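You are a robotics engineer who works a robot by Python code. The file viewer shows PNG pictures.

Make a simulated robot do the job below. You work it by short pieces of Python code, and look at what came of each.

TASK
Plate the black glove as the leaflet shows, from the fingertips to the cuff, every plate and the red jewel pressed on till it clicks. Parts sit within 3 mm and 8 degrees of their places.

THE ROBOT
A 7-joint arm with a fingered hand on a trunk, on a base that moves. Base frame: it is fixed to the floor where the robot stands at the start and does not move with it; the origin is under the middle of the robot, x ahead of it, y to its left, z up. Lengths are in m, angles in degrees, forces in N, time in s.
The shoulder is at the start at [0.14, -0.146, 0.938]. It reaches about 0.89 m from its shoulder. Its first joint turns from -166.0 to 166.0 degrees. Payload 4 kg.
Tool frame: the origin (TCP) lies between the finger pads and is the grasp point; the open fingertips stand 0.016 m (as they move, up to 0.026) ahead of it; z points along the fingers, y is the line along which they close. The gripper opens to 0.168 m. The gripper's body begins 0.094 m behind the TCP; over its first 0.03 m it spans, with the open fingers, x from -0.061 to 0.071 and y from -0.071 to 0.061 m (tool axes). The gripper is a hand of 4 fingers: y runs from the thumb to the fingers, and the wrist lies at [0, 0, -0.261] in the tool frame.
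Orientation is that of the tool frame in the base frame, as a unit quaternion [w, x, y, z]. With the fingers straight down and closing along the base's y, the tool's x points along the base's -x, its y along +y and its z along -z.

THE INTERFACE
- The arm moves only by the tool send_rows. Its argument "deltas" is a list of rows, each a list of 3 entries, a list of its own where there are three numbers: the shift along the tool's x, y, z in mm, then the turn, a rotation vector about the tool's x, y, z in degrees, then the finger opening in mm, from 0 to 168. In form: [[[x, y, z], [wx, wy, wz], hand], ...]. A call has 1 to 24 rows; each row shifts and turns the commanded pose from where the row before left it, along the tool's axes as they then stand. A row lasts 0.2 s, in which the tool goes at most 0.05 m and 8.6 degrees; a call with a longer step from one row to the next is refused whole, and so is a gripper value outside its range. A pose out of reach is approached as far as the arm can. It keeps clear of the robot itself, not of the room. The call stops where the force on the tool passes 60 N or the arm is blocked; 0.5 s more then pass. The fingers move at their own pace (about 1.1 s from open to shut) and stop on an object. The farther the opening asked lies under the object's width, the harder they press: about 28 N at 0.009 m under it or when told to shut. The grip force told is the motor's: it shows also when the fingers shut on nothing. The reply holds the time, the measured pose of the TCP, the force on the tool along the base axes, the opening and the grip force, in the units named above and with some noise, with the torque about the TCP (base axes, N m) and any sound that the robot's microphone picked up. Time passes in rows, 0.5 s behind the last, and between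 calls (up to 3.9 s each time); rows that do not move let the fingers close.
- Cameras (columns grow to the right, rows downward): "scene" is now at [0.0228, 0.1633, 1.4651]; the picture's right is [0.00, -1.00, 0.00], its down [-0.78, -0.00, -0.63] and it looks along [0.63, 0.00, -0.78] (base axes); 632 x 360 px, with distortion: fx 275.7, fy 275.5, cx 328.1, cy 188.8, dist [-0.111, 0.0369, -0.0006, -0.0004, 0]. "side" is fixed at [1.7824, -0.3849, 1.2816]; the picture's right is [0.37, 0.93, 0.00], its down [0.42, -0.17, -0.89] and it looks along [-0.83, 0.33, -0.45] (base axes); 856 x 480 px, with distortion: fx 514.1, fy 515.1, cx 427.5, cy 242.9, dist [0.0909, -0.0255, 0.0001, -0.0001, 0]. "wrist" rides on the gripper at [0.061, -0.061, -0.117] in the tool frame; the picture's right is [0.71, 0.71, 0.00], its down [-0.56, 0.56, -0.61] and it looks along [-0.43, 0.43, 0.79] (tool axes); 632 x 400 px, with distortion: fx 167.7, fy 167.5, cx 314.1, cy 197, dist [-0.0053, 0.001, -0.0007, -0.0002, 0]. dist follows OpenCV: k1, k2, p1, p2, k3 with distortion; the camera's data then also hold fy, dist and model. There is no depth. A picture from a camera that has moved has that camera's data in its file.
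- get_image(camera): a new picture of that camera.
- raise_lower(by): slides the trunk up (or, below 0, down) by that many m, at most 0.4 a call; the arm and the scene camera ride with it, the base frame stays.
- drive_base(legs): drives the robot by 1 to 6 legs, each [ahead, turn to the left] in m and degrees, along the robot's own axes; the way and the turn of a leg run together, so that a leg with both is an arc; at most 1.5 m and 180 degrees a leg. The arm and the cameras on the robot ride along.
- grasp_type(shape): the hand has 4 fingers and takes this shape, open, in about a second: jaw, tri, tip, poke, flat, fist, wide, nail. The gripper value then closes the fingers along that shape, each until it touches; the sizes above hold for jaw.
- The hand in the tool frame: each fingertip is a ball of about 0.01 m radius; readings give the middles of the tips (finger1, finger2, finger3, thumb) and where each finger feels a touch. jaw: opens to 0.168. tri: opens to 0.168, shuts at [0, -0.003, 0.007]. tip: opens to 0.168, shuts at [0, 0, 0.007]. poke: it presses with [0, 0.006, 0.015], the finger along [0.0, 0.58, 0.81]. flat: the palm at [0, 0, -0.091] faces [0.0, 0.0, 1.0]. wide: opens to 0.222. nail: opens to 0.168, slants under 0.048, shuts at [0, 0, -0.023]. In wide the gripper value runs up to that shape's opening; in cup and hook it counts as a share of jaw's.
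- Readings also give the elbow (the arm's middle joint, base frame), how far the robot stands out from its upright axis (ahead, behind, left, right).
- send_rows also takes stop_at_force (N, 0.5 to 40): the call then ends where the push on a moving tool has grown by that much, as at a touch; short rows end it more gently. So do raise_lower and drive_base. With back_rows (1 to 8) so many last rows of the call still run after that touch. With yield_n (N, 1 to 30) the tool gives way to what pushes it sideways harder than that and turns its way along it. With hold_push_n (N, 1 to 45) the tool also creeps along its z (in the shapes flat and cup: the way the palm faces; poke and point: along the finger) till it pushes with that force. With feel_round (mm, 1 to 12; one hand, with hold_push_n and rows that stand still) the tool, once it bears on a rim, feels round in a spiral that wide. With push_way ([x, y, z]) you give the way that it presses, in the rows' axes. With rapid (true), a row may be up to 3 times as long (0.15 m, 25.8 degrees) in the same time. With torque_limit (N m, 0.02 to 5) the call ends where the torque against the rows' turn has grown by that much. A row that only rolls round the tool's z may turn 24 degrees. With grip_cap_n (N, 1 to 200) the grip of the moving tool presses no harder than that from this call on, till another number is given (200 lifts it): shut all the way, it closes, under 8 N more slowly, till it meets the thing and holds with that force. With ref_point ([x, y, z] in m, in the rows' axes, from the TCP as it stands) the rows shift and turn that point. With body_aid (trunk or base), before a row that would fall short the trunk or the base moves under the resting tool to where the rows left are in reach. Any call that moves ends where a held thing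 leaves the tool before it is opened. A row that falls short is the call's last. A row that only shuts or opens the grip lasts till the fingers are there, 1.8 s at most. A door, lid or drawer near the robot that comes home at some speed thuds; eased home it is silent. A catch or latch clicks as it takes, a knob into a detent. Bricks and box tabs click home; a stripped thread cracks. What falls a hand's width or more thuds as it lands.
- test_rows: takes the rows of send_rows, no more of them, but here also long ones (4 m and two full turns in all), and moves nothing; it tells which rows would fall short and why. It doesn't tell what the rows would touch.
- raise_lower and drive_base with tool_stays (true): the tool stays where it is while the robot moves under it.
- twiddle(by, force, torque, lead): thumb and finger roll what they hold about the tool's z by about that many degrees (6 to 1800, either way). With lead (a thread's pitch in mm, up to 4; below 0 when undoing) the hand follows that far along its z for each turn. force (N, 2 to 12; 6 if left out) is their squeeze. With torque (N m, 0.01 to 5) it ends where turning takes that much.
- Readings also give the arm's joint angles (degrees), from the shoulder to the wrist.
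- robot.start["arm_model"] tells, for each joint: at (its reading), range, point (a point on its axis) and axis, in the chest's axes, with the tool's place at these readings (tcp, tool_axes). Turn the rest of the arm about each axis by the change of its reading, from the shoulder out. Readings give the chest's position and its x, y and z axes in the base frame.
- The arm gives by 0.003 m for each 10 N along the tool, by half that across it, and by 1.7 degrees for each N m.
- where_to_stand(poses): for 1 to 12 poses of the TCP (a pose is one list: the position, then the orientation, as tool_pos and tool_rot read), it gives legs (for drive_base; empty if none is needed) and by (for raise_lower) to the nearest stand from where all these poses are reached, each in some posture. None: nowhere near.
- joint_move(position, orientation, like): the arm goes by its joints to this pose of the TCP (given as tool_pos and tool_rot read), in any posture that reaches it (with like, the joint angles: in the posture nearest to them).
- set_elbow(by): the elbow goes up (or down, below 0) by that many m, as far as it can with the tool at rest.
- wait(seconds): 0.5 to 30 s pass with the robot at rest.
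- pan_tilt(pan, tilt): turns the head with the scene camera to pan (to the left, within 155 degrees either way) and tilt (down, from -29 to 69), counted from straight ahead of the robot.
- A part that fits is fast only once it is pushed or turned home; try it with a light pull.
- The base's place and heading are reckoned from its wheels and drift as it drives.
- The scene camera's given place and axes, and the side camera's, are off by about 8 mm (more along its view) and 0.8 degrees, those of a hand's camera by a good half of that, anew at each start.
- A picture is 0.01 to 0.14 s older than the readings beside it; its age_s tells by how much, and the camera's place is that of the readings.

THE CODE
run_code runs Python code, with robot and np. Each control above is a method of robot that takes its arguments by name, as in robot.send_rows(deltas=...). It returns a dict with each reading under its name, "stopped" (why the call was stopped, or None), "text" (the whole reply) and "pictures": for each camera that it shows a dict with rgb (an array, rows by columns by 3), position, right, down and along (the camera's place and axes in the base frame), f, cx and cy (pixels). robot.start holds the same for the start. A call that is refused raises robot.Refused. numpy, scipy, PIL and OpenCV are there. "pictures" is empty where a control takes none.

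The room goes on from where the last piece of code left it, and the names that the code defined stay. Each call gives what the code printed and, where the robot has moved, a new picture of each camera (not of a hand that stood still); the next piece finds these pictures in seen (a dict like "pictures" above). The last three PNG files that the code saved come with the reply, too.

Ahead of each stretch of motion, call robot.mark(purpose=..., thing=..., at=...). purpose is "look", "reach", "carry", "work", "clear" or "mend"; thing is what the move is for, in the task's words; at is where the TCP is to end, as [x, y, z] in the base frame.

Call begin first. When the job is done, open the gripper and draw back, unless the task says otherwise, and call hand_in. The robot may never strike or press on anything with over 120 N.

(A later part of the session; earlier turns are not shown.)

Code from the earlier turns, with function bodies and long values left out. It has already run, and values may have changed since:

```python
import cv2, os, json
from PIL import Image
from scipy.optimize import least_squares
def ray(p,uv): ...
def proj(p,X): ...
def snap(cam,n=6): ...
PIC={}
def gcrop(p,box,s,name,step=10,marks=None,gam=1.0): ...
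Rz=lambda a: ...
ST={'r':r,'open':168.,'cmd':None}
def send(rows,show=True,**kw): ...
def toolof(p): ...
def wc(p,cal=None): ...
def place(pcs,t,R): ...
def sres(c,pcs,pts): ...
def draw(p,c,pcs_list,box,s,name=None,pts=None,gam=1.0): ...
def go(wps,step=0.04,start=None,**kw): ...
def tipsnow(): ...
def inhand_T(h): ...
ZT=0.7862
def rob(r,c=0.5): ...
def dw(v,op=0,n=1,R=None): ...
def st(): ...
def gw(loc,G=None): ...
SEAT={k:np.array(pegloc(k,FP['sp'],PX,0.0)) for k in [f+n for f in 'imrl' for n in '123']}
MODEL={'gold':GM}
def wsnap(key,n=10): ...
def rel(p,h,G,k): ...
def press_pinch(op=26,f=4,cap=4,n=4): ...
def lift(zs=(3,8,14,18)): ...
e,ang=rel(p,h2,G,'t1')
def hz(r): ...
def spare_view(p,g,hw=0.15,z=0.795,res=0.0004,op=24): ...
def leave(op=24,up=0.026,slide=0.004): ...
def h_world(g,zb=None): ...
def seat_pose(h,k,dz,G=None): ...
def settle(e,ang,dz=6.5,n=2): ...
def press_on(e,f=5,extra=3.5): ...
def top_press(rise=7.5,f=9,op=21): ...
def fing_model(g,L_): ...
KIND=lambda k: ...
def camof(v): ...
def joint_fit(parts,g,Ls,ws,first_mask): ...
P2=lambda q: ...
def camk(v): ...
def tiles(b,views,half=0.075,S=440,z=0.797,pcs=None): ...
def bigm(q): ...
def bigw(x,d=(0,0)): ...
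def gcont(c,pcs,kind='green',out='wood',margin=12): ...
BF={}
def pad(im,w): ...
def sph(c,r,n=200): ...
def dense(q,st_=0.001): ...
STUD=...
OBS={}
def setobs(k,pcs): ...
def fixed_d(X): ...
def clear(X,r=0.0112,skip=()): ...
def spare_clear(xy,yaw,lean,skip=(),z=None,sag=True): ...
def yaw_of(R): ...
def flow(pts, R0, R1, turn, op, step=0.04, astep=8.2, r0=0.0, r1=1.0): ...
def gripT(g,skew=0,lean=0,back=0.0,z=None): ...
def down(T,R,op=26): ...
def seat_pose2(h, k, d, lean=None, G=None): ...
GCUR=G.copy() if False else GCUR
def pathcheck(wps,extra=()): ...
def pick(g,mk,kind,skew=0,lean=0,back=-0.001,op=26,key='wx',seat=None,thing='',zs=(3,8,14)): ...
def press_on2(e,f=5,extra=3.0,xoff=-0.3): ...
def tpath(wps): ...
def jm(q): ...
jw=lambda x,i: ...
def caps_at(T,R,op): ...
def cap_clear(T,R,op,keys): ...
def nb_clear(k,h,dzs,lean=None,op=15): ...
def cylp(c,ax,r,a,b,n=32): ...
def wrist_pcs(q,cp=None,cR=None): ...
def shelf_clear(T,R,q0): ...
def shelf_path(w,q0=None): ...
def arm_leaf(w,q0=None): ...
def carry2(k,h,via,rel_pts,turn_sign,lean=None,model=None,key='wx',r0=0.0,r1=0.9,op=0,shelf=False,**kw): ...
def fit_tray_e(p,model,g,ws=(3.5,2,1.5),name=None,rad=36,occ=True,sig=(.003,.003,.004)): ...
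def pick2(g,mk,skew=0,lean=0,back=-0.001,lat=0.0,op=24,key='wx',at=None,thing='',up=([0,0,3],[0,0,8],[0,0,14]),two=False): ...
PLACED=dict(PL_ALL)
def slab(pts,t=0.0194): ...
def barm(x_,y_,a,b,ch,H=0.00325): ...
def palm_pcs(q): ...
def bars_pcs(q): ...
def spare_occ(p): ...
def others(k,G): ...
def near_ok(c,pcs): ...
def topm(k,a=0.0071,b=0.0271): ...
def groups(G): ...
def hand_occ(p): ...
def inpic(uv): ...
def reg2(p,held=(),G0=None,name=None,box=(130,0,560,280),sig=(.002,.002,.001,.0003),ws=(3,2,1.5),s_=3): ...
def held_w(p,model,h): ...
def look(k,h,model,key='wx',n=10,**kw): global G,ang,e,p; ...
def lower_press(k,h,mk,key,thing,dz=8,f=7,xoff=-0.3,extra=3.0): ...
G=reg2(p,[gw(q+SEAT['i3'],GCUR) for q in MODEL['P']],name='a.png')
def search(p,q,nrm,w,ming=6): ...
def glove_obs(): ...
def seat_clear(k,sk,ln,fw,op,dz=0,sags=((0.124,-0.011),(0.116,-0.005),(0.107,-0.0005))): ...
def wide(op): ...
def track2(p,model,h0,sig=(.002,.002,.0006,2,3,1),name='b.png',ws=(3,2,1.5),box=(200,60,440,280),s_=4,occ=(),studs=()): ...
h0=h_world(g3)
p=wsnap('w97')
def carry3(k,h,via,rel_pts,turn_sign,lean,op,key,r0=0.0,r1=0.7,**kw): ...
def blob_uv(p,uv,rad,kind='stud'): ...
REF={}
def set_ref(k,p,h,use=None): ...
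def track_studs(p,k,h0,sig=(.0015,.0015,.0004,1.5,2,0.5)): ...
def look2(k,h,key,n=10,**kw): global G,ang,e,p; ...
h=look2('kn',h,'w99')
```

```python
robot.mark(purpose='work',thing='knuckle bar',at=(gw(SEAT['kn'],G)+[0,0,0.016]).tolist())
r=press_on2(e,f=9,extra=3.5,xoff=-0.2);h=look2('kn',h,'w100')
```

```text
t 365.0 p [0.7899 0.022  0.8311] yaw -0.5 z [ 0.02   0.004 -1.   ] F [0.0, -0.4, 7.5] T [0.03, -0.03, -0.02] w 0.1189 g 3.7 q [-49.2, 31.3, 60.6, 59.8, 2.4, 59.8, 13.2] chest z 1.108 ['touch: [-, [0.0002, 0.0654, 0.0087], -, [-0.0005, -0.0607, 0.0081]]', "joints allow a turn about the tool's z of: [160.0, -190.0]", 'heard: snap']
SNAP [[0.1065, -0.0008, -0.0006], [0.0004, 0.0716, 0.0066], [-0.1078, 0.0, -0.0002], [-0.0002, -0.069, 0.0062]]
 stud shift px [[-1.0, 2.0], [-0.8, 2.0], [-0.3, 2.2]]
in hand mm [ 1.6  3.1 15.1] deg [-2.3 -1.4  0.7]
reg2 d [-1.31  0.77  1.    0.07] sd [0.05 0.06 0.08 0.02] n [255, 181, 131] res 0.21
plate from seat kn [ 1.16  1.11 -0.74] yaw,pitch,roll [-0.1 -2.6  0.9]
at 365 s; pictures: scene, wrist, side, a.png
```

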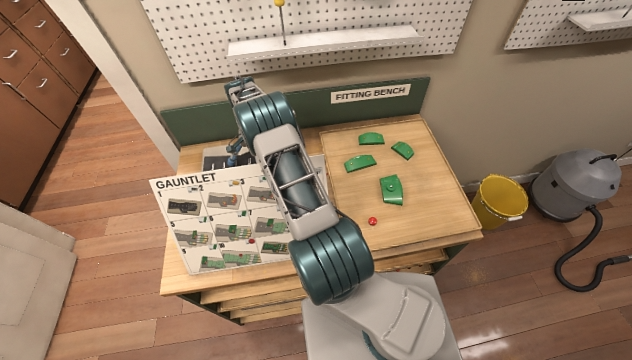

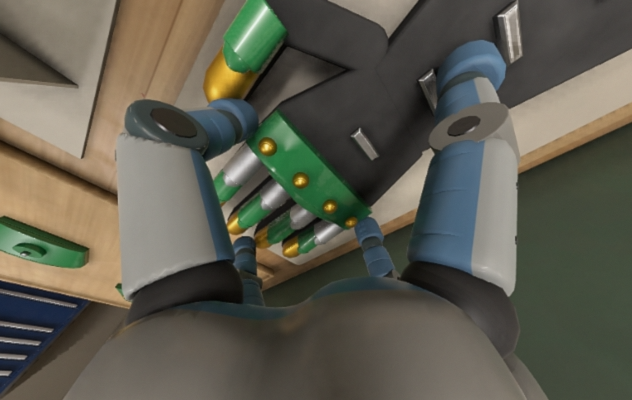

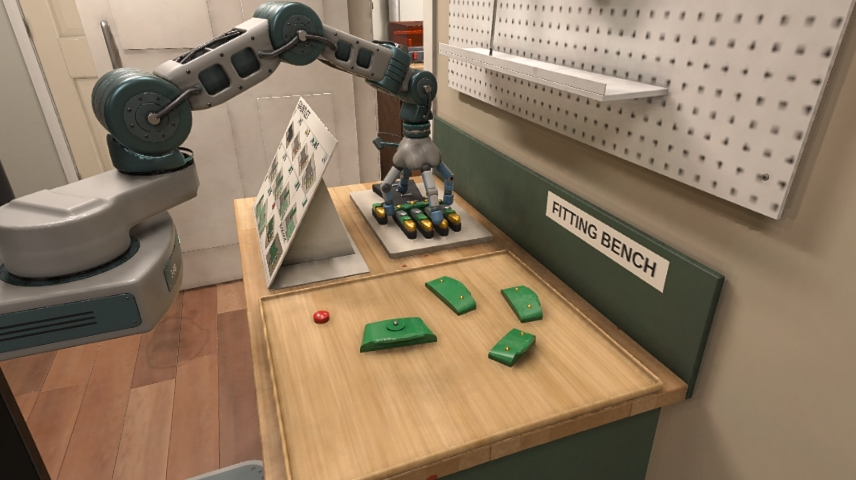

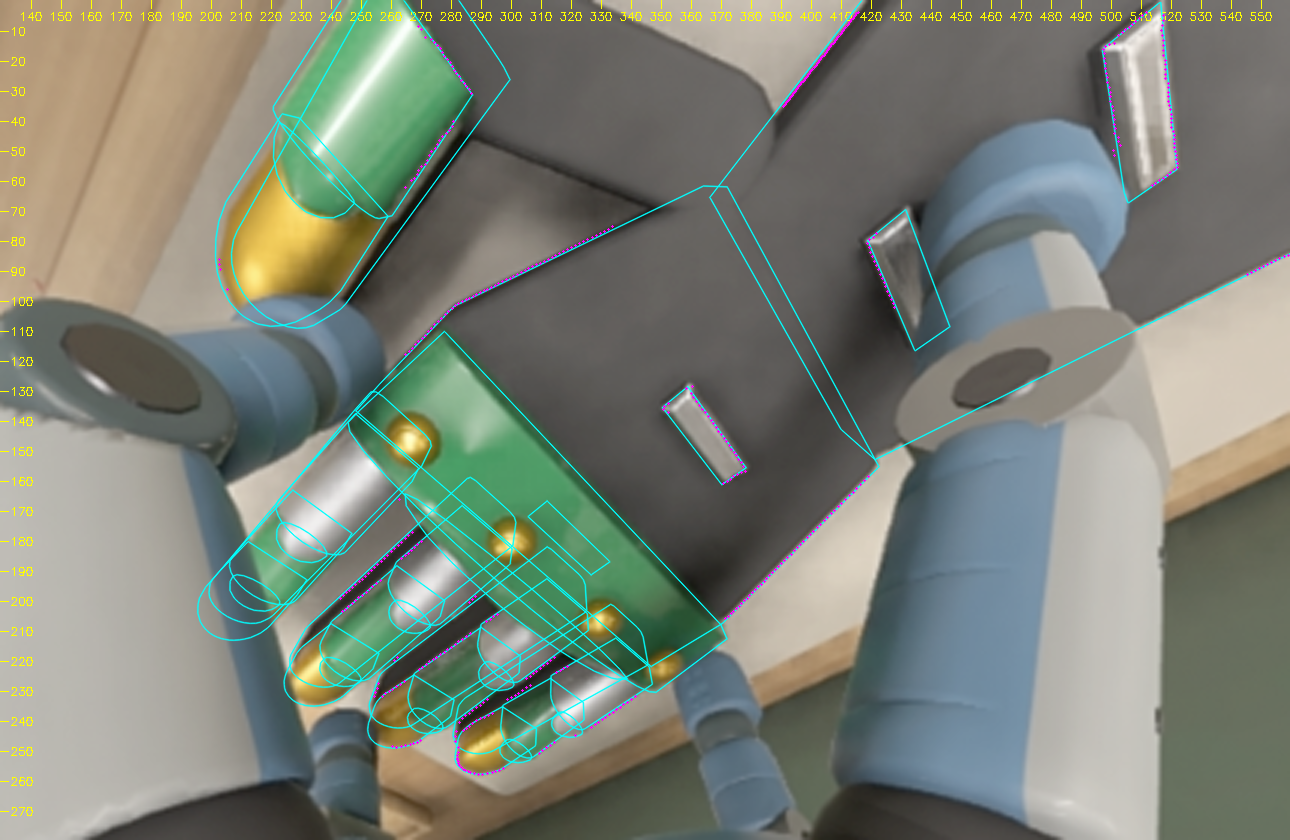

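```python
PLACED['kn']='kn';glove_obs()
g=BF['bk'][:3].copy();T,R1=gripT(g,0,0,back=-0.0015)
print(*seat_clear('bk',0,-1,0.0015,105,dz=-0.0027),sep='\n')
lv=leave(124,0.029);p0,R0=lv[-1][:2]
w=flow([p0,[0.86,0.005,0.870],[1.02,-0.035,0.871],[1.15,-0.14,0.86],T+[0,0,0.028]],R0,R1,g[2]-yaw_of(R0),124,r0=0.2,r1=0.9)
if pathcheck(w,wide(124))>3 and arm_leaf(w)>20 and shelf_path(w)>0:
    robot.mark(purpose='clear',thing='knuckle bar',at=p0.tolist());go(lv)
    robot.mark(purpose='reach',thing='back plate',at=T.tolist());r=go(w);print(r['fingertips'])
    p=wsnap('w101');g2=fit_tray_e(p,MODEL['bk'],g,name='a.png',rad=90)
```

```text
[[(5.8, 'Pr2'), (2.6, 'Pr2'), (0.1, 'Pr2')], [(13.5, 'glove'), (7.7, 'glove'), (3.3, 'glove')]]
{'glove': [5.8, 0.6]}
path 14 {'leaflet': (52.9, 8, 11), 'wall': (75.9, 0, 17), 'shelf': (36.6, 0, 13), 'tray': (23.6, 13, 15)}
arm-leaflet [98, 105, 109, 111, 112, 112, 112, 116, 121, 130, 141, 153, 161, 167] [-42.  82.  35. 108.   0.  37. -32.] 0.0
shelf (conservative by 4 mm) [28.8, 33.8, 40.9, 48.6, 55.5, 59.2, 65.9, 78.6, 98.2, 120.8, 142.9, 162.3, 181.1, 197.7] [-42.  82.  35. 108.   0.  37. -32.] 0.0
t 366.2 p [0.7885 0.0219 0.8559] yaw -0.5 z [ 0.02   0.002 -1.   ] F [0.2, -0.4, 0.9] T [-0.03, 0.01, -0.02] w 0.1241 g 0.1 q [-50.7, 33.2, 58.2, 58.8, 2.7, 63.1, 12.6] chest z 1.1084 ["joints allow a turn about the tool's z of: [160.0, -190.0]"]
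  cam-pose [0.7897 0.0213 0.8572] err mm [ 0.  -1.5 -3.2] deg [-0.16  0.01 -0.04] rows 4
t 369.5 p [ 1.1866 -0.1798  0.8311] yaw -10.7 z [-0.001  0.006 -1.   ] F [0.2, 0.5, -0.6] T [-0.01, 0.0, 0.02] w 0.1231 g 0.1 q [-42.9, 83.1, 36.1, 107.0, -0.4, 36.8, -32.3] chest z 1.1084 ["joints allow a turn about the tool's z of: [200.0, -140.0]"]
  cam-pose [ 1.187  -0.18    0.8317] err mm [ 1.   1.1 -1.1] deg [0.26 0.16 0.19] rows 14
[[0.1238, 0.0, -0.0132], [0.0, 0.0723, 0.0063], [-0.1245, 0.0002, -0.0126], [-0.0001, -0.0719, 0.007]]
fit [ 1.1861 -0.1806 -9.9693] res 0.35 194
at 369 s; pictures: scene, wrist, side, a.png
```

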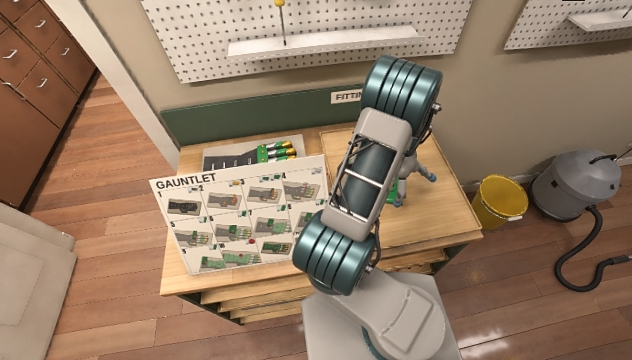

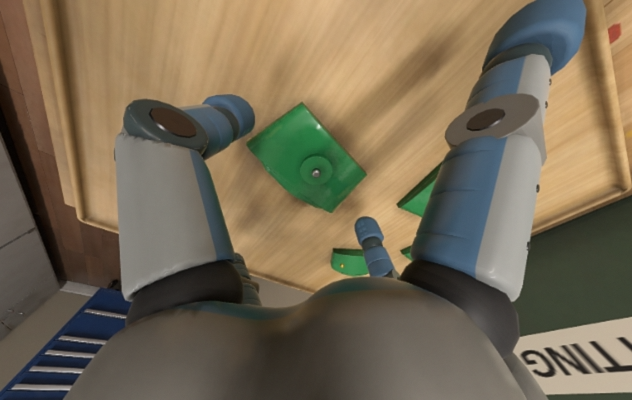

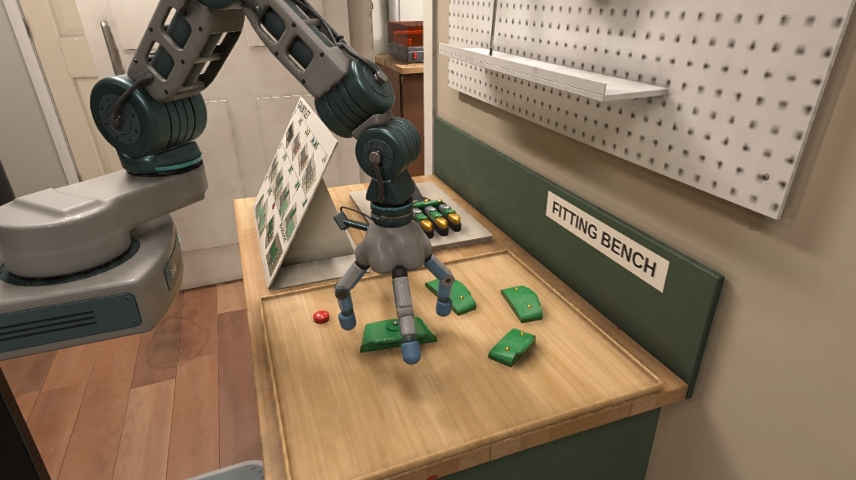

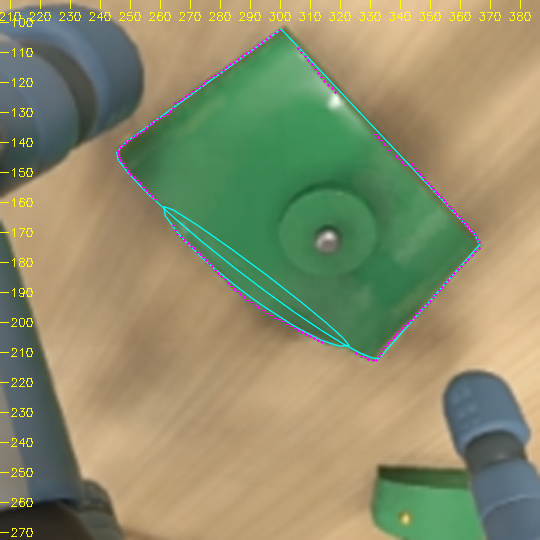

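```python
def fit_big(p,k,g,name='a.png',rad=100):
    c=wc(p);x=np.array([g[0],g[1],g[2]/1000.]);W=lambda x:place(MODEL[k],np.r_[x[:2],ZT],Rz(x[2]*1000))
    for cs_ in (1.5,0.5):
        pts=gcont(c,W(x));s=least_squares(lambda x:rob(sres(c,W(x),pts),cs_),x,x_scale=0.001);x=s.x
    u=np.clip(proj(c,np.vstack(W(x)).mean(0))[0].astype(int),rad,[632-rad,400-rad])
    if name: draw(p,c,[W(x)],(u[0]-rad,u[1]-rad,u[0]+rad,u[1]+rad),4,name,pts,gam=0.7)
    print('fit',x*[1,1,1000],'res',np.median(np.abs(s.fun)).round(2),len(pts));return x*[1,1,1000]
def hand_big(p,k,h0,sig=(.002,.002,.0005,2,2,0.6),name='b.png',rad=100):
    c=wc(p);t,R=toolof(p);h0=np.array(h0,float);sc_=np.array([1,1,1,1000,1000,1000.]);x=h0/sc_
    def W(x):
        a,B=inhand_T(x*sc_);return place(MODEL[k],t+R@a,R@B)
    for cs_ in (1.5,0.5):
        pts=gcont(c,W(x));s=least_squares(lambda x:np.r_[rob(sres(c,W(x),pts),cs_),(x*sc_-h0)/np.array(sig)],x,x_scale=0.001);x=s.x
    h=x*sc_;u=np.clip(proj(c,np.vstack(W(x)).mean(0))[0].astype(int),rad,[632-rad,400-rad])
    if name: draw(p,c,[W(x)],(u[0]-rad,u[1]-rad,u[0]+rad,u[1]+rad),4,name,pts,gam=0.7)
    print('in hand mm',(h[:3]*1000).round(1),'deg',h[3:].round(1),'res',np.median(np.abs(s.fun[:-6])).round(2),len(pts));return h
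def pick_big(k,g,fw,op,key,skew=0,lean=0,thing='',up=([0,0,3],[0,0,7],[0,0,12])):
    T,R1=gripT(g,skew,lean,back=-fw)
    go([(T+[0,0,0.007],R1,op,0.009),(T+[0,0,-0.0005],R1,op,0.004)]);r=press_pinch(op,n=4)
    p=wsnap(key+'a');g3=fit_big(p,k,g);h0=h_world(g3);print(h0)
    robot.mark(purpose='carry',thing=thing,at=(gw(SEAT[k],GCUR)+[0,0,0.016]).tolist())
    st();r=send(sum([dw(v) for v in up],[]));print('  tips',r['fingertips']);p=wsnap(key);h0[2]+=0.0005
    return hand_big(p,k,h0)
g=fit_big(p,'bk',g2)
h=pick_big('bk',g,0.0015,124,'w102',thing='back plate')
```

```text
fit [  1.1861  -0.1804 -10.4462] res 0.3 235
t 370.9 p [ 1.1871 -0.1823  0.8046] yaw -10.7 z [ 0.005 -0.007 -1.   ] F [-1.6, 0.4, 0.2] T [-0.01, 0.02, 0.03] w 0.1231 g 0.1 q [-44.5, 84.3, 40.8, 105.2, 0.5, 34.1, -32.4] chest z 1.1076 ["joints allow a turn about the tool's z of: [200.0, -140.0]"]
  cam-pose [ 1.188  -0.182   0.8048] err mm [ 0.4 -1.3  0.5] deg [-0.48 -0.17 -0.24] rows 5
t 372.8 p [ 1.1878 -0.1809  0.8016] yaw -10.7 z [ 0.006 -0.003 -1.   ] F [0.1, -0.7, 5.8] T [0.0, -0.03, -0.03] w 0.1062 g 0.1 q [-44.5, 84.3, 41.1, 105.3, 0.4, 33.6, -32.4] chest z 1.1076 ['mean force: [-0.16, 0.01, 3.25]', 'touch: [-, [0.0026, 0.0703, 0.0164], -, [0.0018, -0.0647, 0.0157]]', "joints allow a turn about the tool's z of: [200.0, -140.0]"]
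  tips [[0.1238, 0.0, -0.0132], [0.0, 0.0651, 0.0061], [-0.1245, 0.0002, -0.0126], [-0.0008, -0.062, 0.0061]]
fit [  1.1872  -0.1803 -10.7186] res 0.36 233
[0.0016 0.0013 0.0168 0.0418 0.3904 0.0897]
t 374.7 p [ 1.1869 -0.182   0.8227] yaw -10.7 z [ 0.006 -0.005 -1.   ] F [-0.7, -0.2, 0.2] T [0.01, -0.01, -0.02] w 0.0636 g 0.0 q [-44.5, 84.3, 37.8, 106.0, 0.4, 36.2, -32.4] chest z 1.1076 ["joints allow a turn about the tool's z of: [200.0, -140.0]"]
  tips [[0.1232, -0.0009, -0.0125], [-0.0002, 0.0421, 0.0069], [-0.1245, 0.0002, -0.0126], [0.0006, -0.04, 0.0063]]
in hand mm [ 7.4  2.  18.6] deg [-0.4 19.3  0.1] res 0.53 201
at 375 s; pictures: scene, wrist, side, a.png, b.png
```

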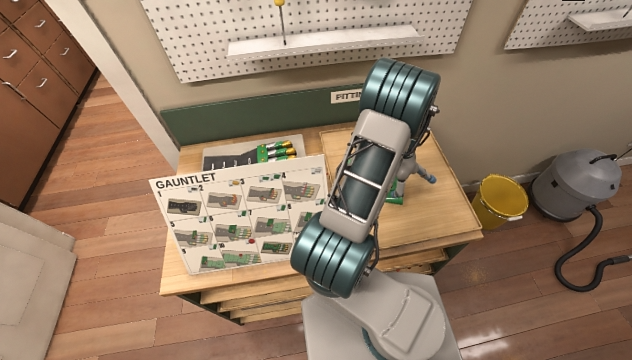

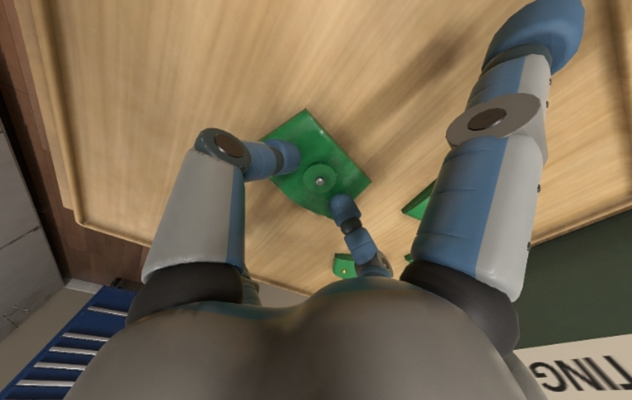

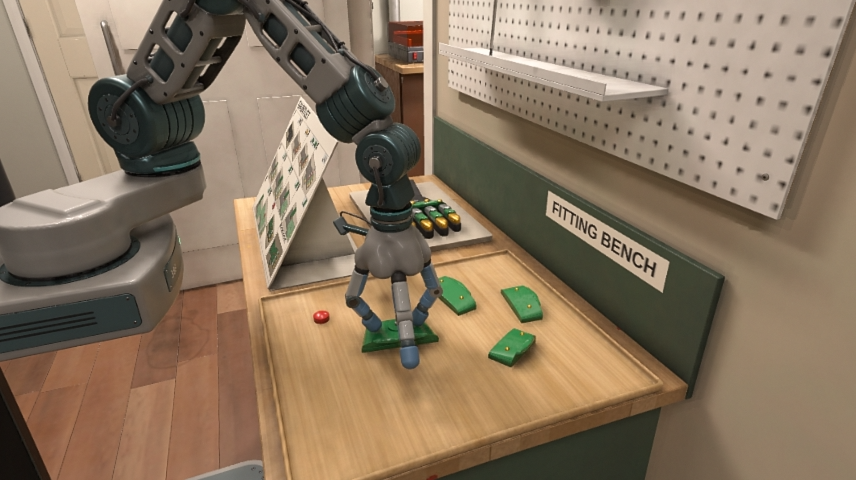

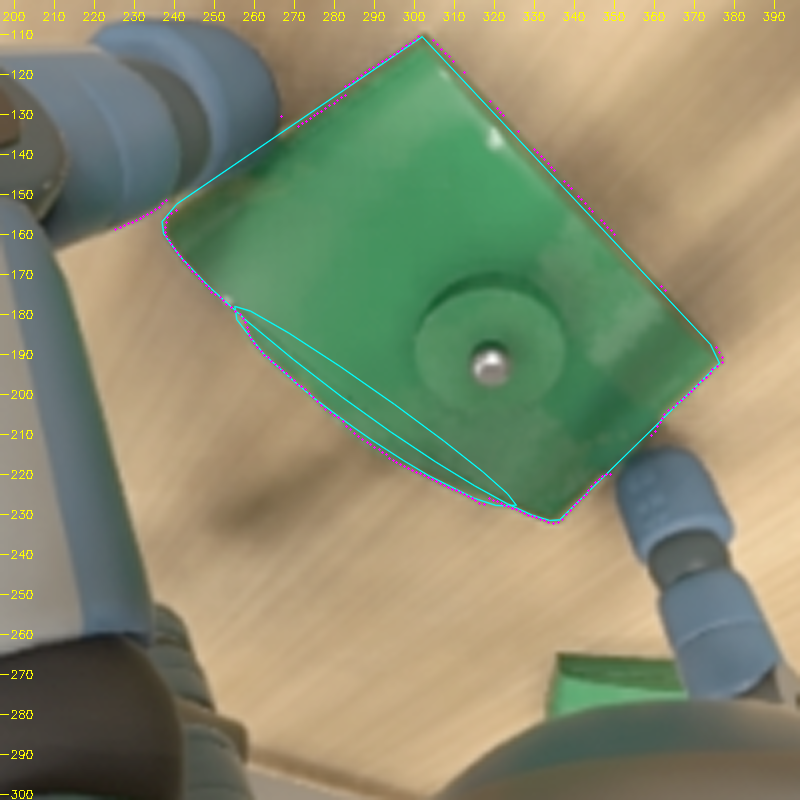

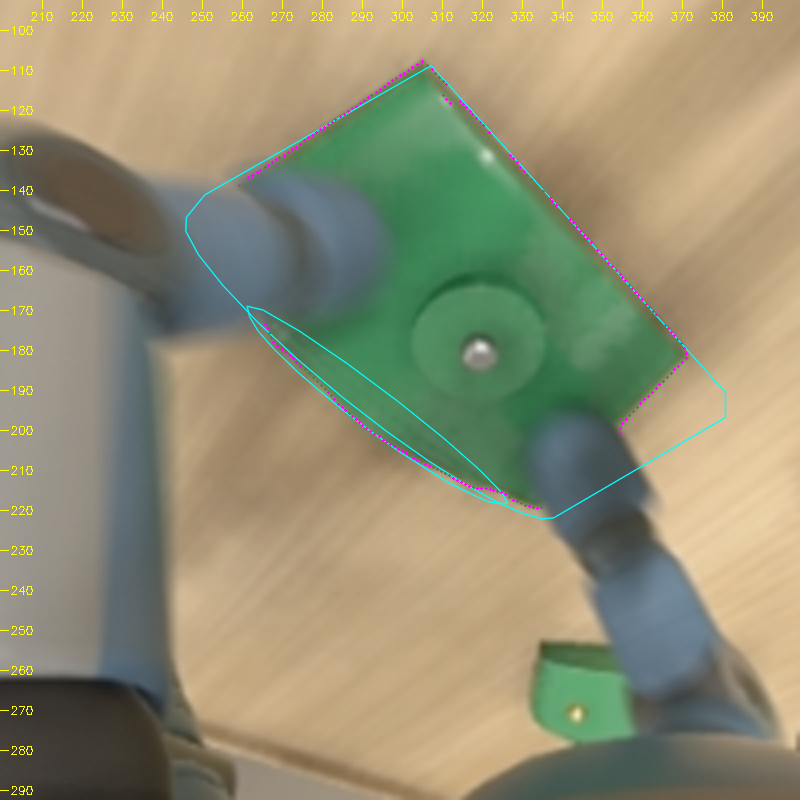

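```python
print(tipsnow().round(4))
p=wsnap('w103');g3=fit_big(p,'bk',g);print(st())
Image.fromarray(gcrop(snap('side',6),(330,230,470,380),6,None)).save('b.png')
```

```text
[[ 0.1231  0.0002 -0.0119]
 [-0.0001  0.0205  0.0078]
 [-0.124   0.0012 -0.0125]
 [-0.0003 -0.0181  0.0068]]
fit [  1.1865  -0.1809 -10.2782] res 0.25 200
[ 1.187  -0.1822  0.8228]
at 376 s; pictures: scene, wrist, side, a.png, b.png
```

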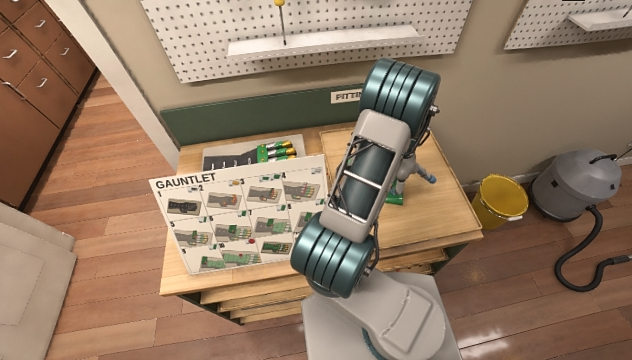

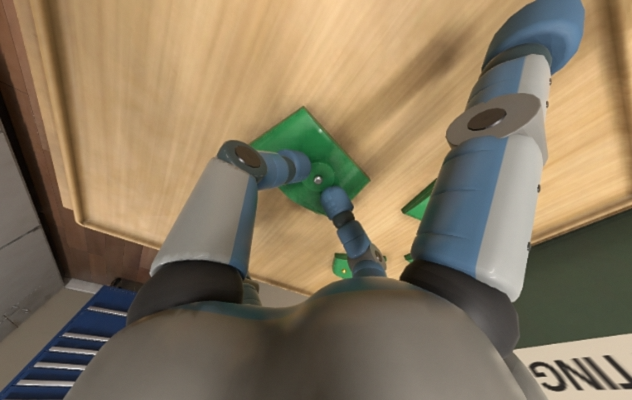

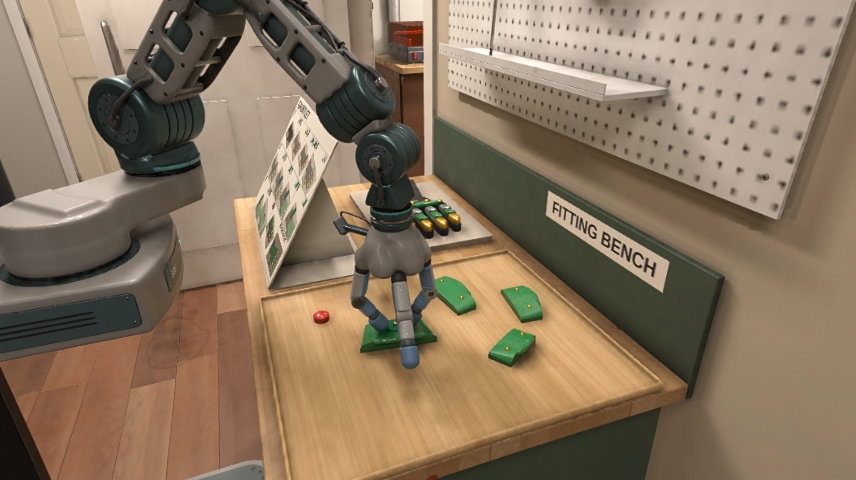

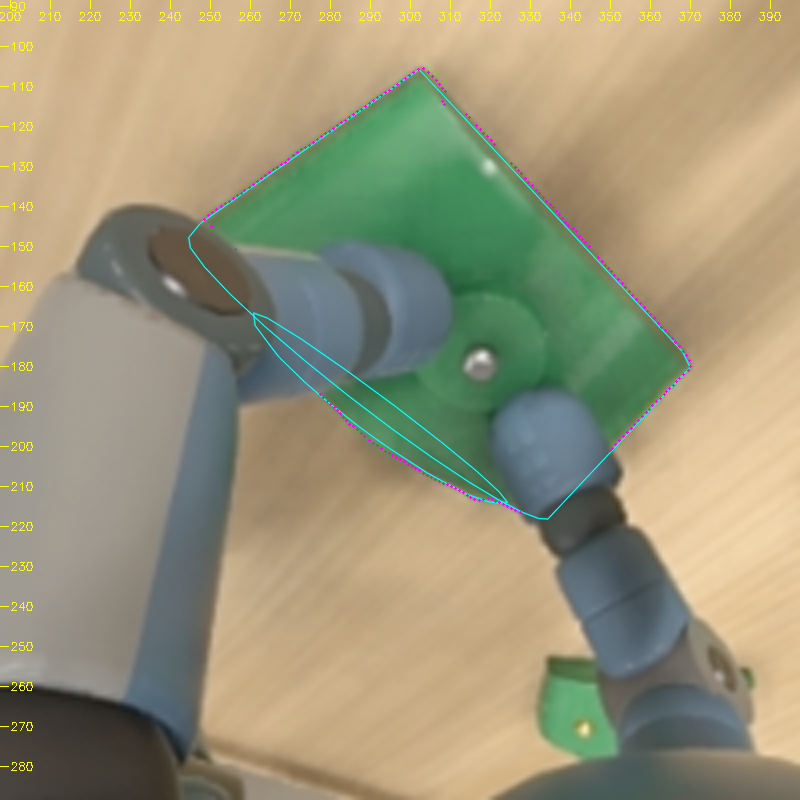

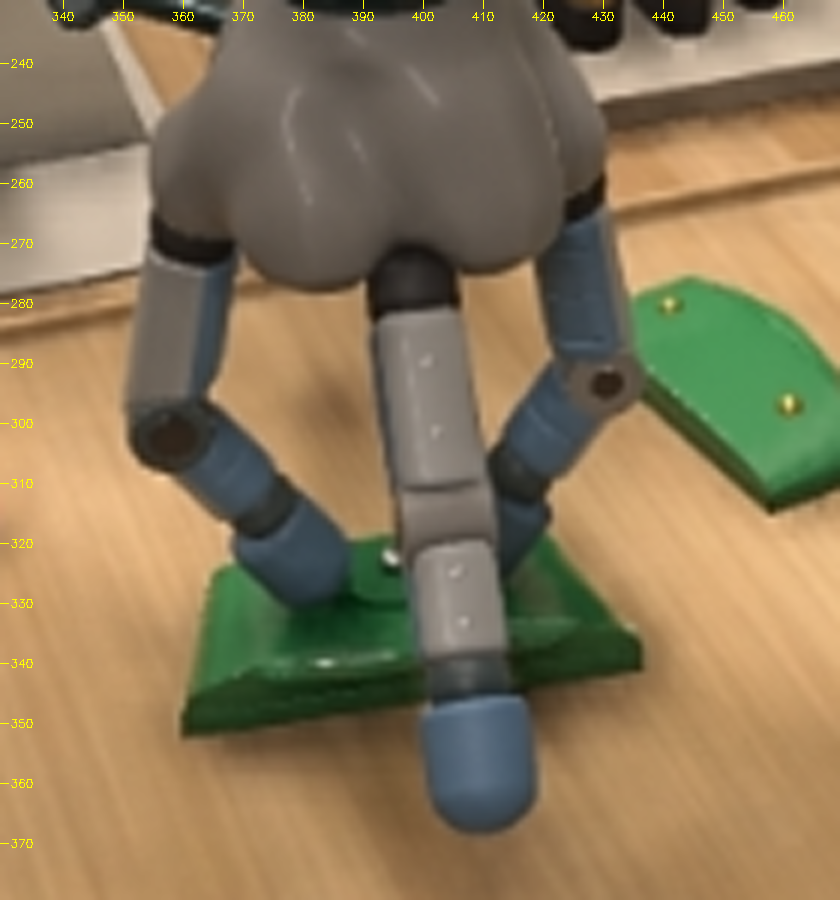

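```python
def press_pinch2(op,f=4,cap=4,n=4,m=5):
    Z=[[0,0,0],[0,0,0]]
    r=send([Z+[op]]*n+[Z+[0]]*m,hold_push_n=f,grip_cap_n=cap);print('  tips',r['fingertips'])
    if r['gripper_force']<0.7*cap: r=send([Z+[0]]*3,hold_push_n=f);print('  tips',r['fingertips'])
    return r
g=g3;T,R1=gripT(g,0,0,back=-0.0015)
robot.mark(purpose='mend',thing='back plate (pinch again after the tips slid off)',at=T.tolist())
p0=st();go([(p0+[0,0,0.002],R1,118),(p0+[0,0,0.002],R1,118),(p0+[0,0,0.001],R1,118),(T+[0,0,0.007],R1,118,0.006),(T+[0,0,-0.0005],R1,118,0.004)])
r=press_pinch2(118)
p=wsnap('w104');g3=fit_big(p,'bk',g);h0=h_world(g3);print(h0)
```

```text
t 378.4 p [ 1.1893 -0.1798  0.8033] yaw -10.1 z [-0.002 -0.002 -1.   ] F [0.2, -0.4, -0.1] T [0.03, -0.01, 0.03] w 0.1186 g 0.1 q [-43.4, 83.6, 41.0, 105.2, -0.1, 34.0, -33.0] chest z 1.1076 ["joints allow a turn about the tool's z of: [200.0, -140.0]"]
  cam-pose [ 1.189  -0.1806  0.8022] err mm [ 1.1  0.6 -2.1] deg [0.01 0.24 0.11] rows 8
t 380.7 p [ 1.1883 -0.1809  0.8017] yaw -10.1 z [ 0.  0. -1.] F [0.1, 0.3, 4.8] T [-0.02, 0.02, -0.01] w 0.1022 g 3.7 q [-43.4, 83.6, 41.0, 105.4, -0.2, 33.6, -33.0] chest z 1.1076 ['mean force: [-0.02, 0.16, 3.68]', 'touch: [-, [-0.0016, 0.0602, 0.0122], -, [-0.001, -0.0587, 0.0125]]', "joints allow a turn about the tool's z of: [200.0, -140.0]"]
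  tips [[0.1187, -0.0003, -0.0077], [0.0005, 0.0623, 0.0062], [-0.1182, -0.0003, -0.0086], [-0.0002, -0.0597, 0.0056]]
fit [  1.1872  -0.1788 -10.7543] res 0.3 222
[ 0.0023  0.0014  0.0162 -0.5045 -0.205  -0.0781]
at 381 s; pictures: scene, wrist, side, a.png
```

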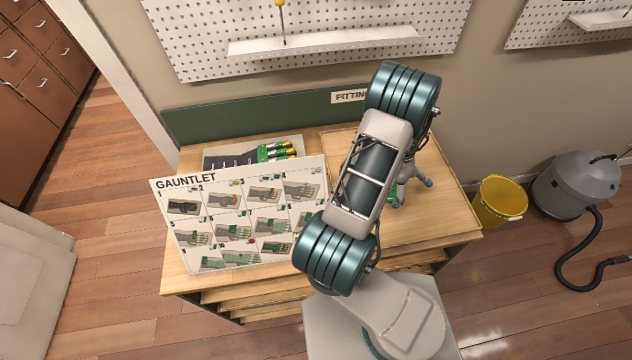

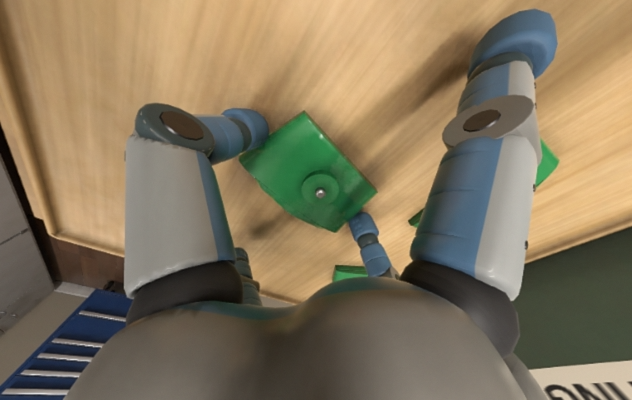

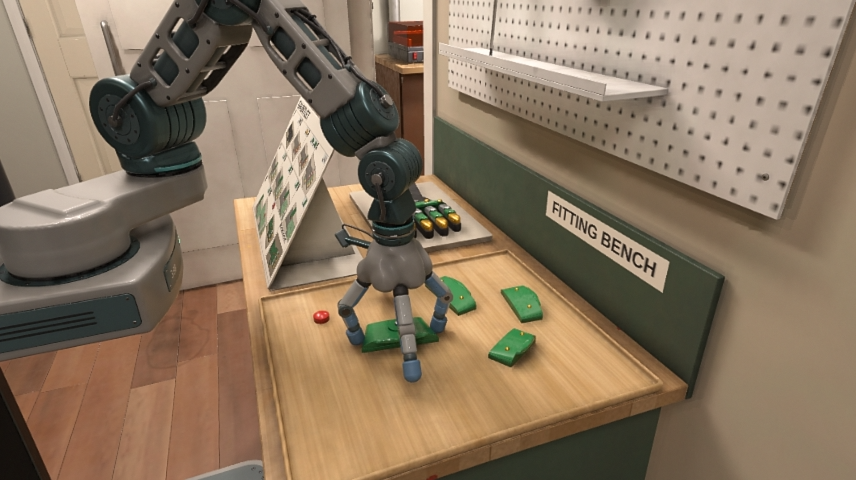

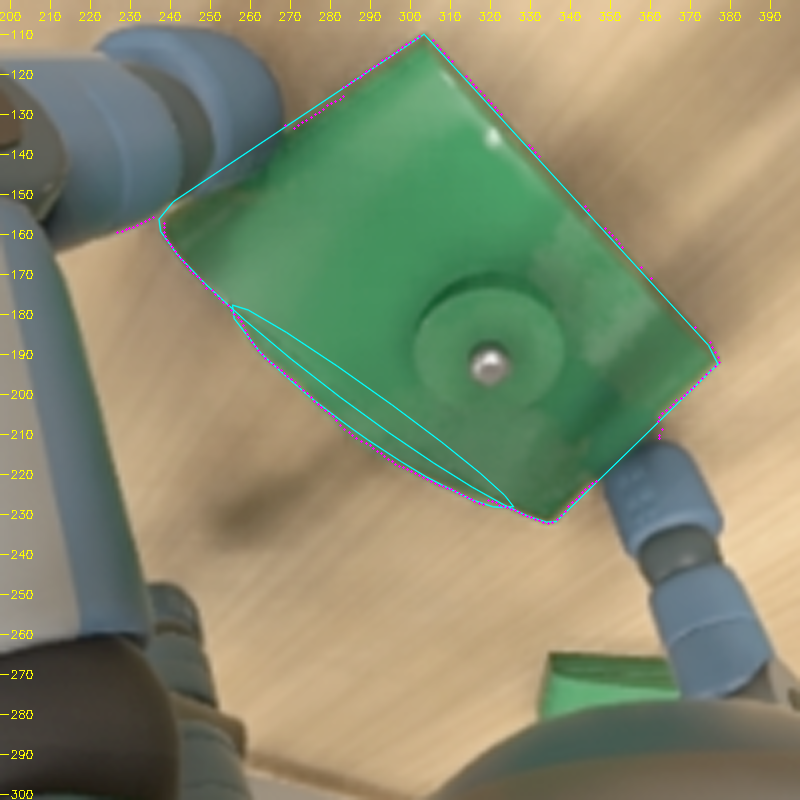

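```python
robot.mark(purpose='carry',thing='back plate',at=(gw(SEAT['bk'],GCUR)+[0,0,0.016]).tolist())
r=lift((3,7,12));p=wsnap('w105');h0[2]+=0.0004;h=hand_big(p,'bk',h0)
```

```text
t 381.8 p [ 1.1886 -0.1807  0.8229] yaw -10.1 z [-0.002 -0.002 -1.   ] F [-0.1, 0.2, -1.9] T [-0.01, 0.01, -0.01] w 0.1022 g 4.0 q [-43.4, 83.6, 37.7, 106.0, -0.1, 36.5, -33.0] chest z 1.1076 ['touch: [-, [-0.0024, 0.0548, 0.0087], -, [-0.0012, -0.0522, 0.0089]]', "joints allow a turn about the tool's z of: [200.0, -140.0]"]
  tips [[0.1078, -0.0004, -0.0012], [0.0005, 0.0623, 0.0062], [-0.1069, -0.0006, -0.0001], [0.0002, -0.0597, 0.007]]
in hand mm [ 0.9  2.2 17.5] deg [-1.1 -0.2  0. ] res 0.31 254
at 382 s; pictures: scene, wrist, side, b.png
```

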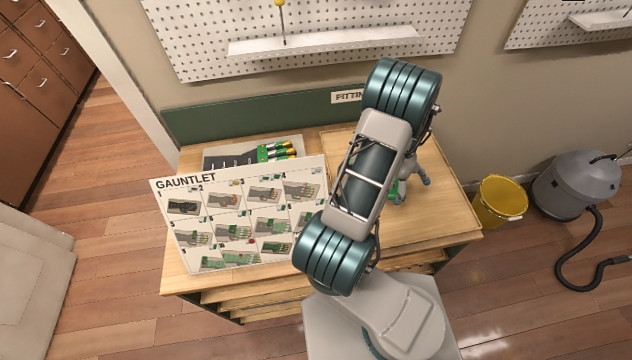

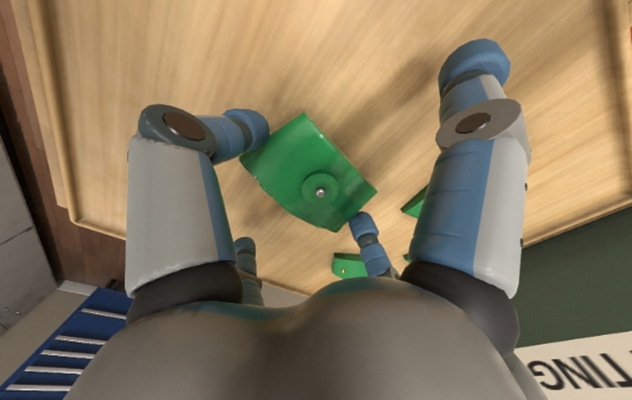

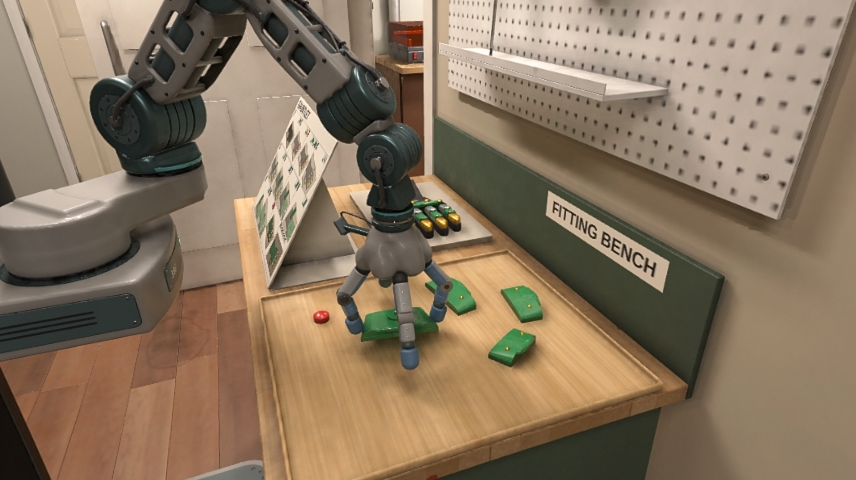

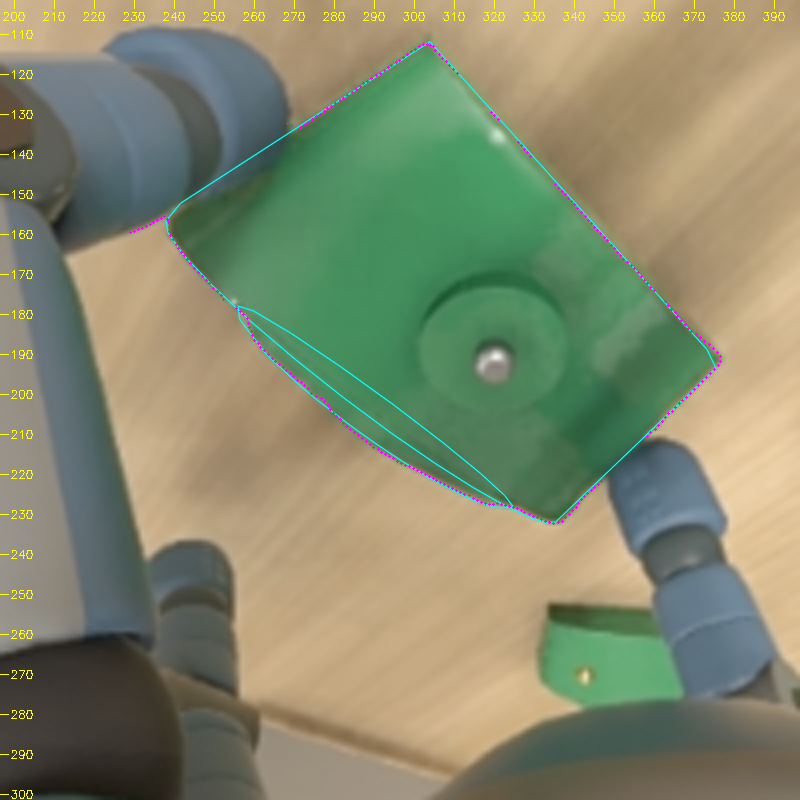

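```python
import inspect
OBS.pop('bk',None)
h=np.array([0.0014,0.0019,0.0170,-0.8,-0.2,0.0])
print(STUD['bk'][0].min(0),STUD['bk'][0].max(0),len(STUD['bk']))
pw=PIC['w105']
draw(pw,wc(pw),[held_w(pw,MODEL['bk']+STUD['bk'],h)],(200,80,440,320),4,'a.png',None,gam=0.7)
```

```text
[-0.013  -0.0127  0.015 ] [0.013  0.0127 0.0205] 2
at 382 s; pictures: a.png
```

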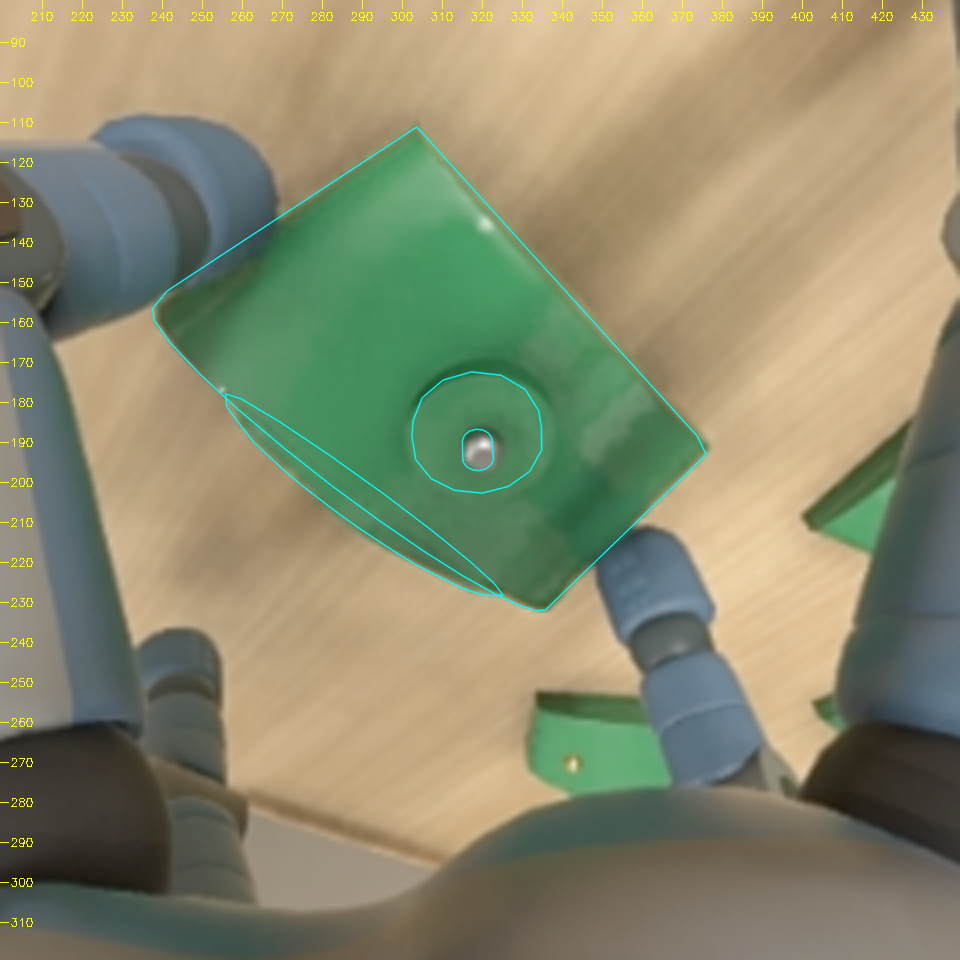

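```python
set_ref('bk',pw,h,use=(1,))
print(REF['bk'])
h_=track_studs(pw,'bk',h)
for ln in (0,-1,-2,-3):
    print(ln,seat_clear('bk',0,ln,0.0015,102,dz=-0.0027))
Ps=[seat_pose2(h,'bk',d,-1) for d in [[12,0,31],[-3,0,24],[-3,0,14]]]
p0=st();R0=ST['R'];R1=Ps[-1][1];turn=((yaw_of(R1)-yaw_of(R0))+180)%360-180
via=[[1.165,-0.155,0.852],[1.03,-0.05,0.868],[0.88,0.008,0.871]]
w=flow([p0]+via+[q[0] for q in Ps[:-1]],R0,R1,turn,0,r0=0,r1=0.7,step=0.036)+[(Ps[-1][0],R1,0,0.012)]
print(turn,[x[0].round(3).tolist() for x in w])
pathcheck(w,wide(105));arm_leaf(w);shelf_path(w);tpath(w)
```

```text
[array([-0.1,  1.3, 22.7])]
[(array([-0.0001,  0.0013,  0.0227]), np.float64(4.797857374978384), array([320.0395, 192.7378]))]
 stud shift px [[0.0, 0.0]]
in hand mm [ 1.4  1.9 17. ] deg [-0.8 -0.2 -0. ]
0 ([[(4.2, 'Pr2'), (1.1, 'Pr2'), (-1.1, 'Pr2')], [(15.7, 'glove'), (9.7, 'glove'), (5.2, 'glove')]], {'glove': [4.8, 0.5]})
-1 ([[(5.8, 'Pr2'), (2.6, 'Pr2'), (0.1, 'Pr2')], [(13.5, 'glove'), (7.7, 'glove'), (3.3, 'glove')]], {'glove': [4.8, 0.5]})
-2 ([[(7.5, 'Pr2'), (4.1, 'Pr2'), (1.3, 'Pr2')], [(11.4, 'glove'), (5.7, 'glove'), (1.5, 'glove')]], {'glove': [4.8, 0.5]})
-3 ([[(9.4, 'Pr2'), (5.7, 'Pr2'), (2.7, 'Pr2')], [(9.2, 'glove'), (3.6, 'glove'), (-0.4, 'glove')]], {'glove': [4.8, 0.5]})
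8.244881621183566 [[1.18, -0.17, 0.838], [1.168, -0.158, 0.851], [1.151, -0.142, 0.856], [1.131, -0.124, 0.86], [1.108, -0.104, 0.863], [1.081, -0.083, 0.865], [1.053, -0.064, 0.867], [1.024, -0.047, 0.868], [0.993, -0.031, 0.869], [0.961, -0.017, 0.87], [0.929, -0.005, 0.871], [0.896, 0.004, 0.871], [0.865, 0.011, 0.871], [0.835, 0.015, 0.87], [0.807, 0.019, 0.869], [0.781, 0.022, 0.867], [0.759, 0.024, 0.864], [0.742, 0.024, 0.857], [0.742, 0.024, 0.847]]
path 19 {'leaflet': (47.8, 5, 11), 'wall': (74.5, 16, 17), 'shelf': (31.7, 15, 13), 'tray': (32.2, 0, 15)}
arm-leaflet [162, 157, 147, 136, 125, 117, 111, 107, 108, 110, 111, 110, 107, 103, 98, 92, 85, 76, 70] [-49.  26.  64.  50.   2.  67.  19.] 0.0
shelf (conservative by 4 mm) [186.0, 172.3, 158.1, 141.8, 124.1, 106.4, 90.3, 77.4, 66.2, 56.4, 48.3, 38.4, 32.0, 27.2, 24.2, 22.5, 21.8, 24.6, 30.4] [-48.  25.  63.  51.   2.  66.  20.] 0.0
19 every row is in reach
at 382 s; pictures: scene, wrist, side
```

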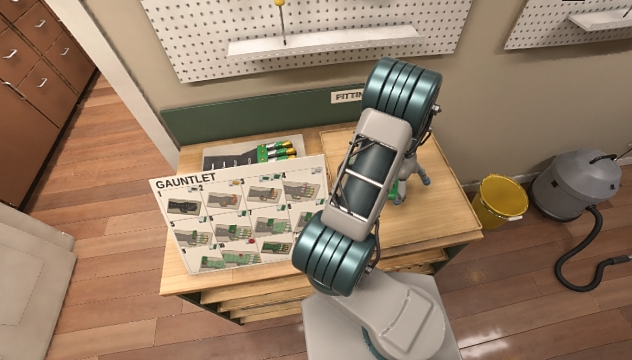

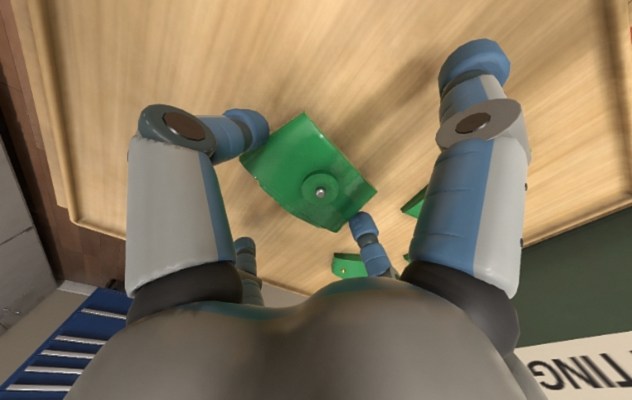

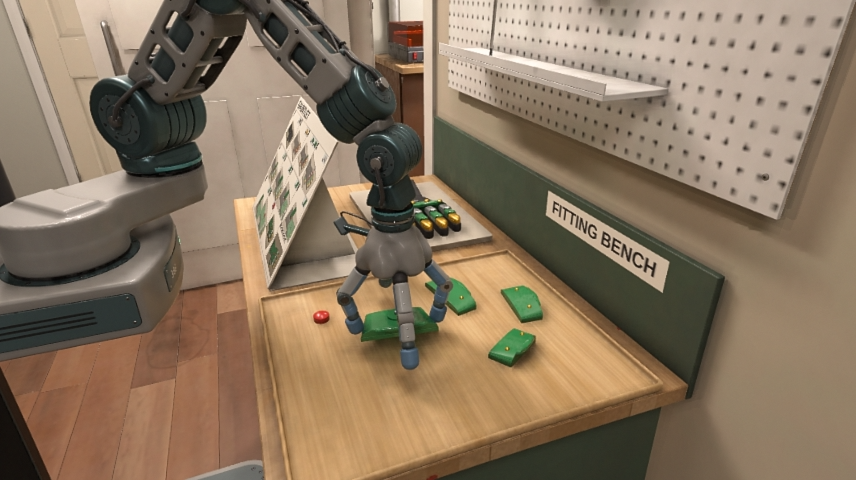

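```python
robot.mark(purpose='carry',thing='back plate',at=[float(v) for v in seat_pose2(h,'bk',[0,0,0],-1.5)[0]])
h=carry3('bk',h,via,[[12,0,31],[-3,0,24],[-3,0,14]],0,-1.5,105,'w106')
print(ST['r']['fingertips'],ST['r']['gripper_force'] if 'gripper_force' in ST['r'] else '')
```

```text
path 19 {'leaflet': (47.7, 5, 11), 'wall': (74.5, 16, 17), 'shelf': (31.7, 15, 13), 'tray': (32.2, 0, 15)}
arm-leaflet [162, 157, 147, 135, 125, 116, 110, 107, 108, 110, 111, 109, 107, 103, 97, 91, 84, 75, 69] [-49.  26.  64.  49.   4.  67.  19.] 0.0
shelf (conservative by 4 mm) [186.0, 172.2, 158.1, 141.7, 124.1, 106.3, 90.2, 77.2, 66.0, 56.2, 48.5, 38.8, 32.4, 27.7, 24.6, 22.9, 22.2, 24.9, 30.6] [-49.  26.  64.  49.   4.  67.  19.] 0.0
t 386.0 p [0.7399 0.0265 0.8493] yaw -2.2 z [ 0.028  0.003 -1.   ] F [0.3, -0.6, -1.2] T [0.02, 0.01, 0.02] w 0.102 g 3.6 q [-47.7, 23.9, 63.9, 49.4, 3.9, 67.0, 19.2] chest z 1.1067 ['touch: [-, [-0.0023, 0.0554, 0.0087], -, [-0.0022, -0.0533, 0.0096]]', "joints allow a turn about the tool's z of: [190.0, -200.0]"]
  cam-pose [0.7402 0.0279 0.849 ] err mm [-1.7  3.5  1.9] deg [ 0.3  -0.02 -0.2 ] rows 19
 stud shift px [[-0.1, -0.2]]
in hand mm [ 1.5  1.7 17. ] deg [-0.8 -0.2  0. ]
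reg2 d [-0.59  1.88  0.37  0.25] sd [0.08 0.13 0.12 0.05] n [239, 45, 126] res 0.25
plate from seat bk [-4.18  1.79 15.55] yaw,pitch,roll [-0.5 -1.8  0.3]
[[0.1071, -0.0001, 0.0001], [0.0005, 0.0623, 0.0062], [-0.1069, -0.0006, -0.0001], [0.0002, -0.0597, 0.007]] 3.6
at 386 s; pictures: scene, wrist, side, a.png
```

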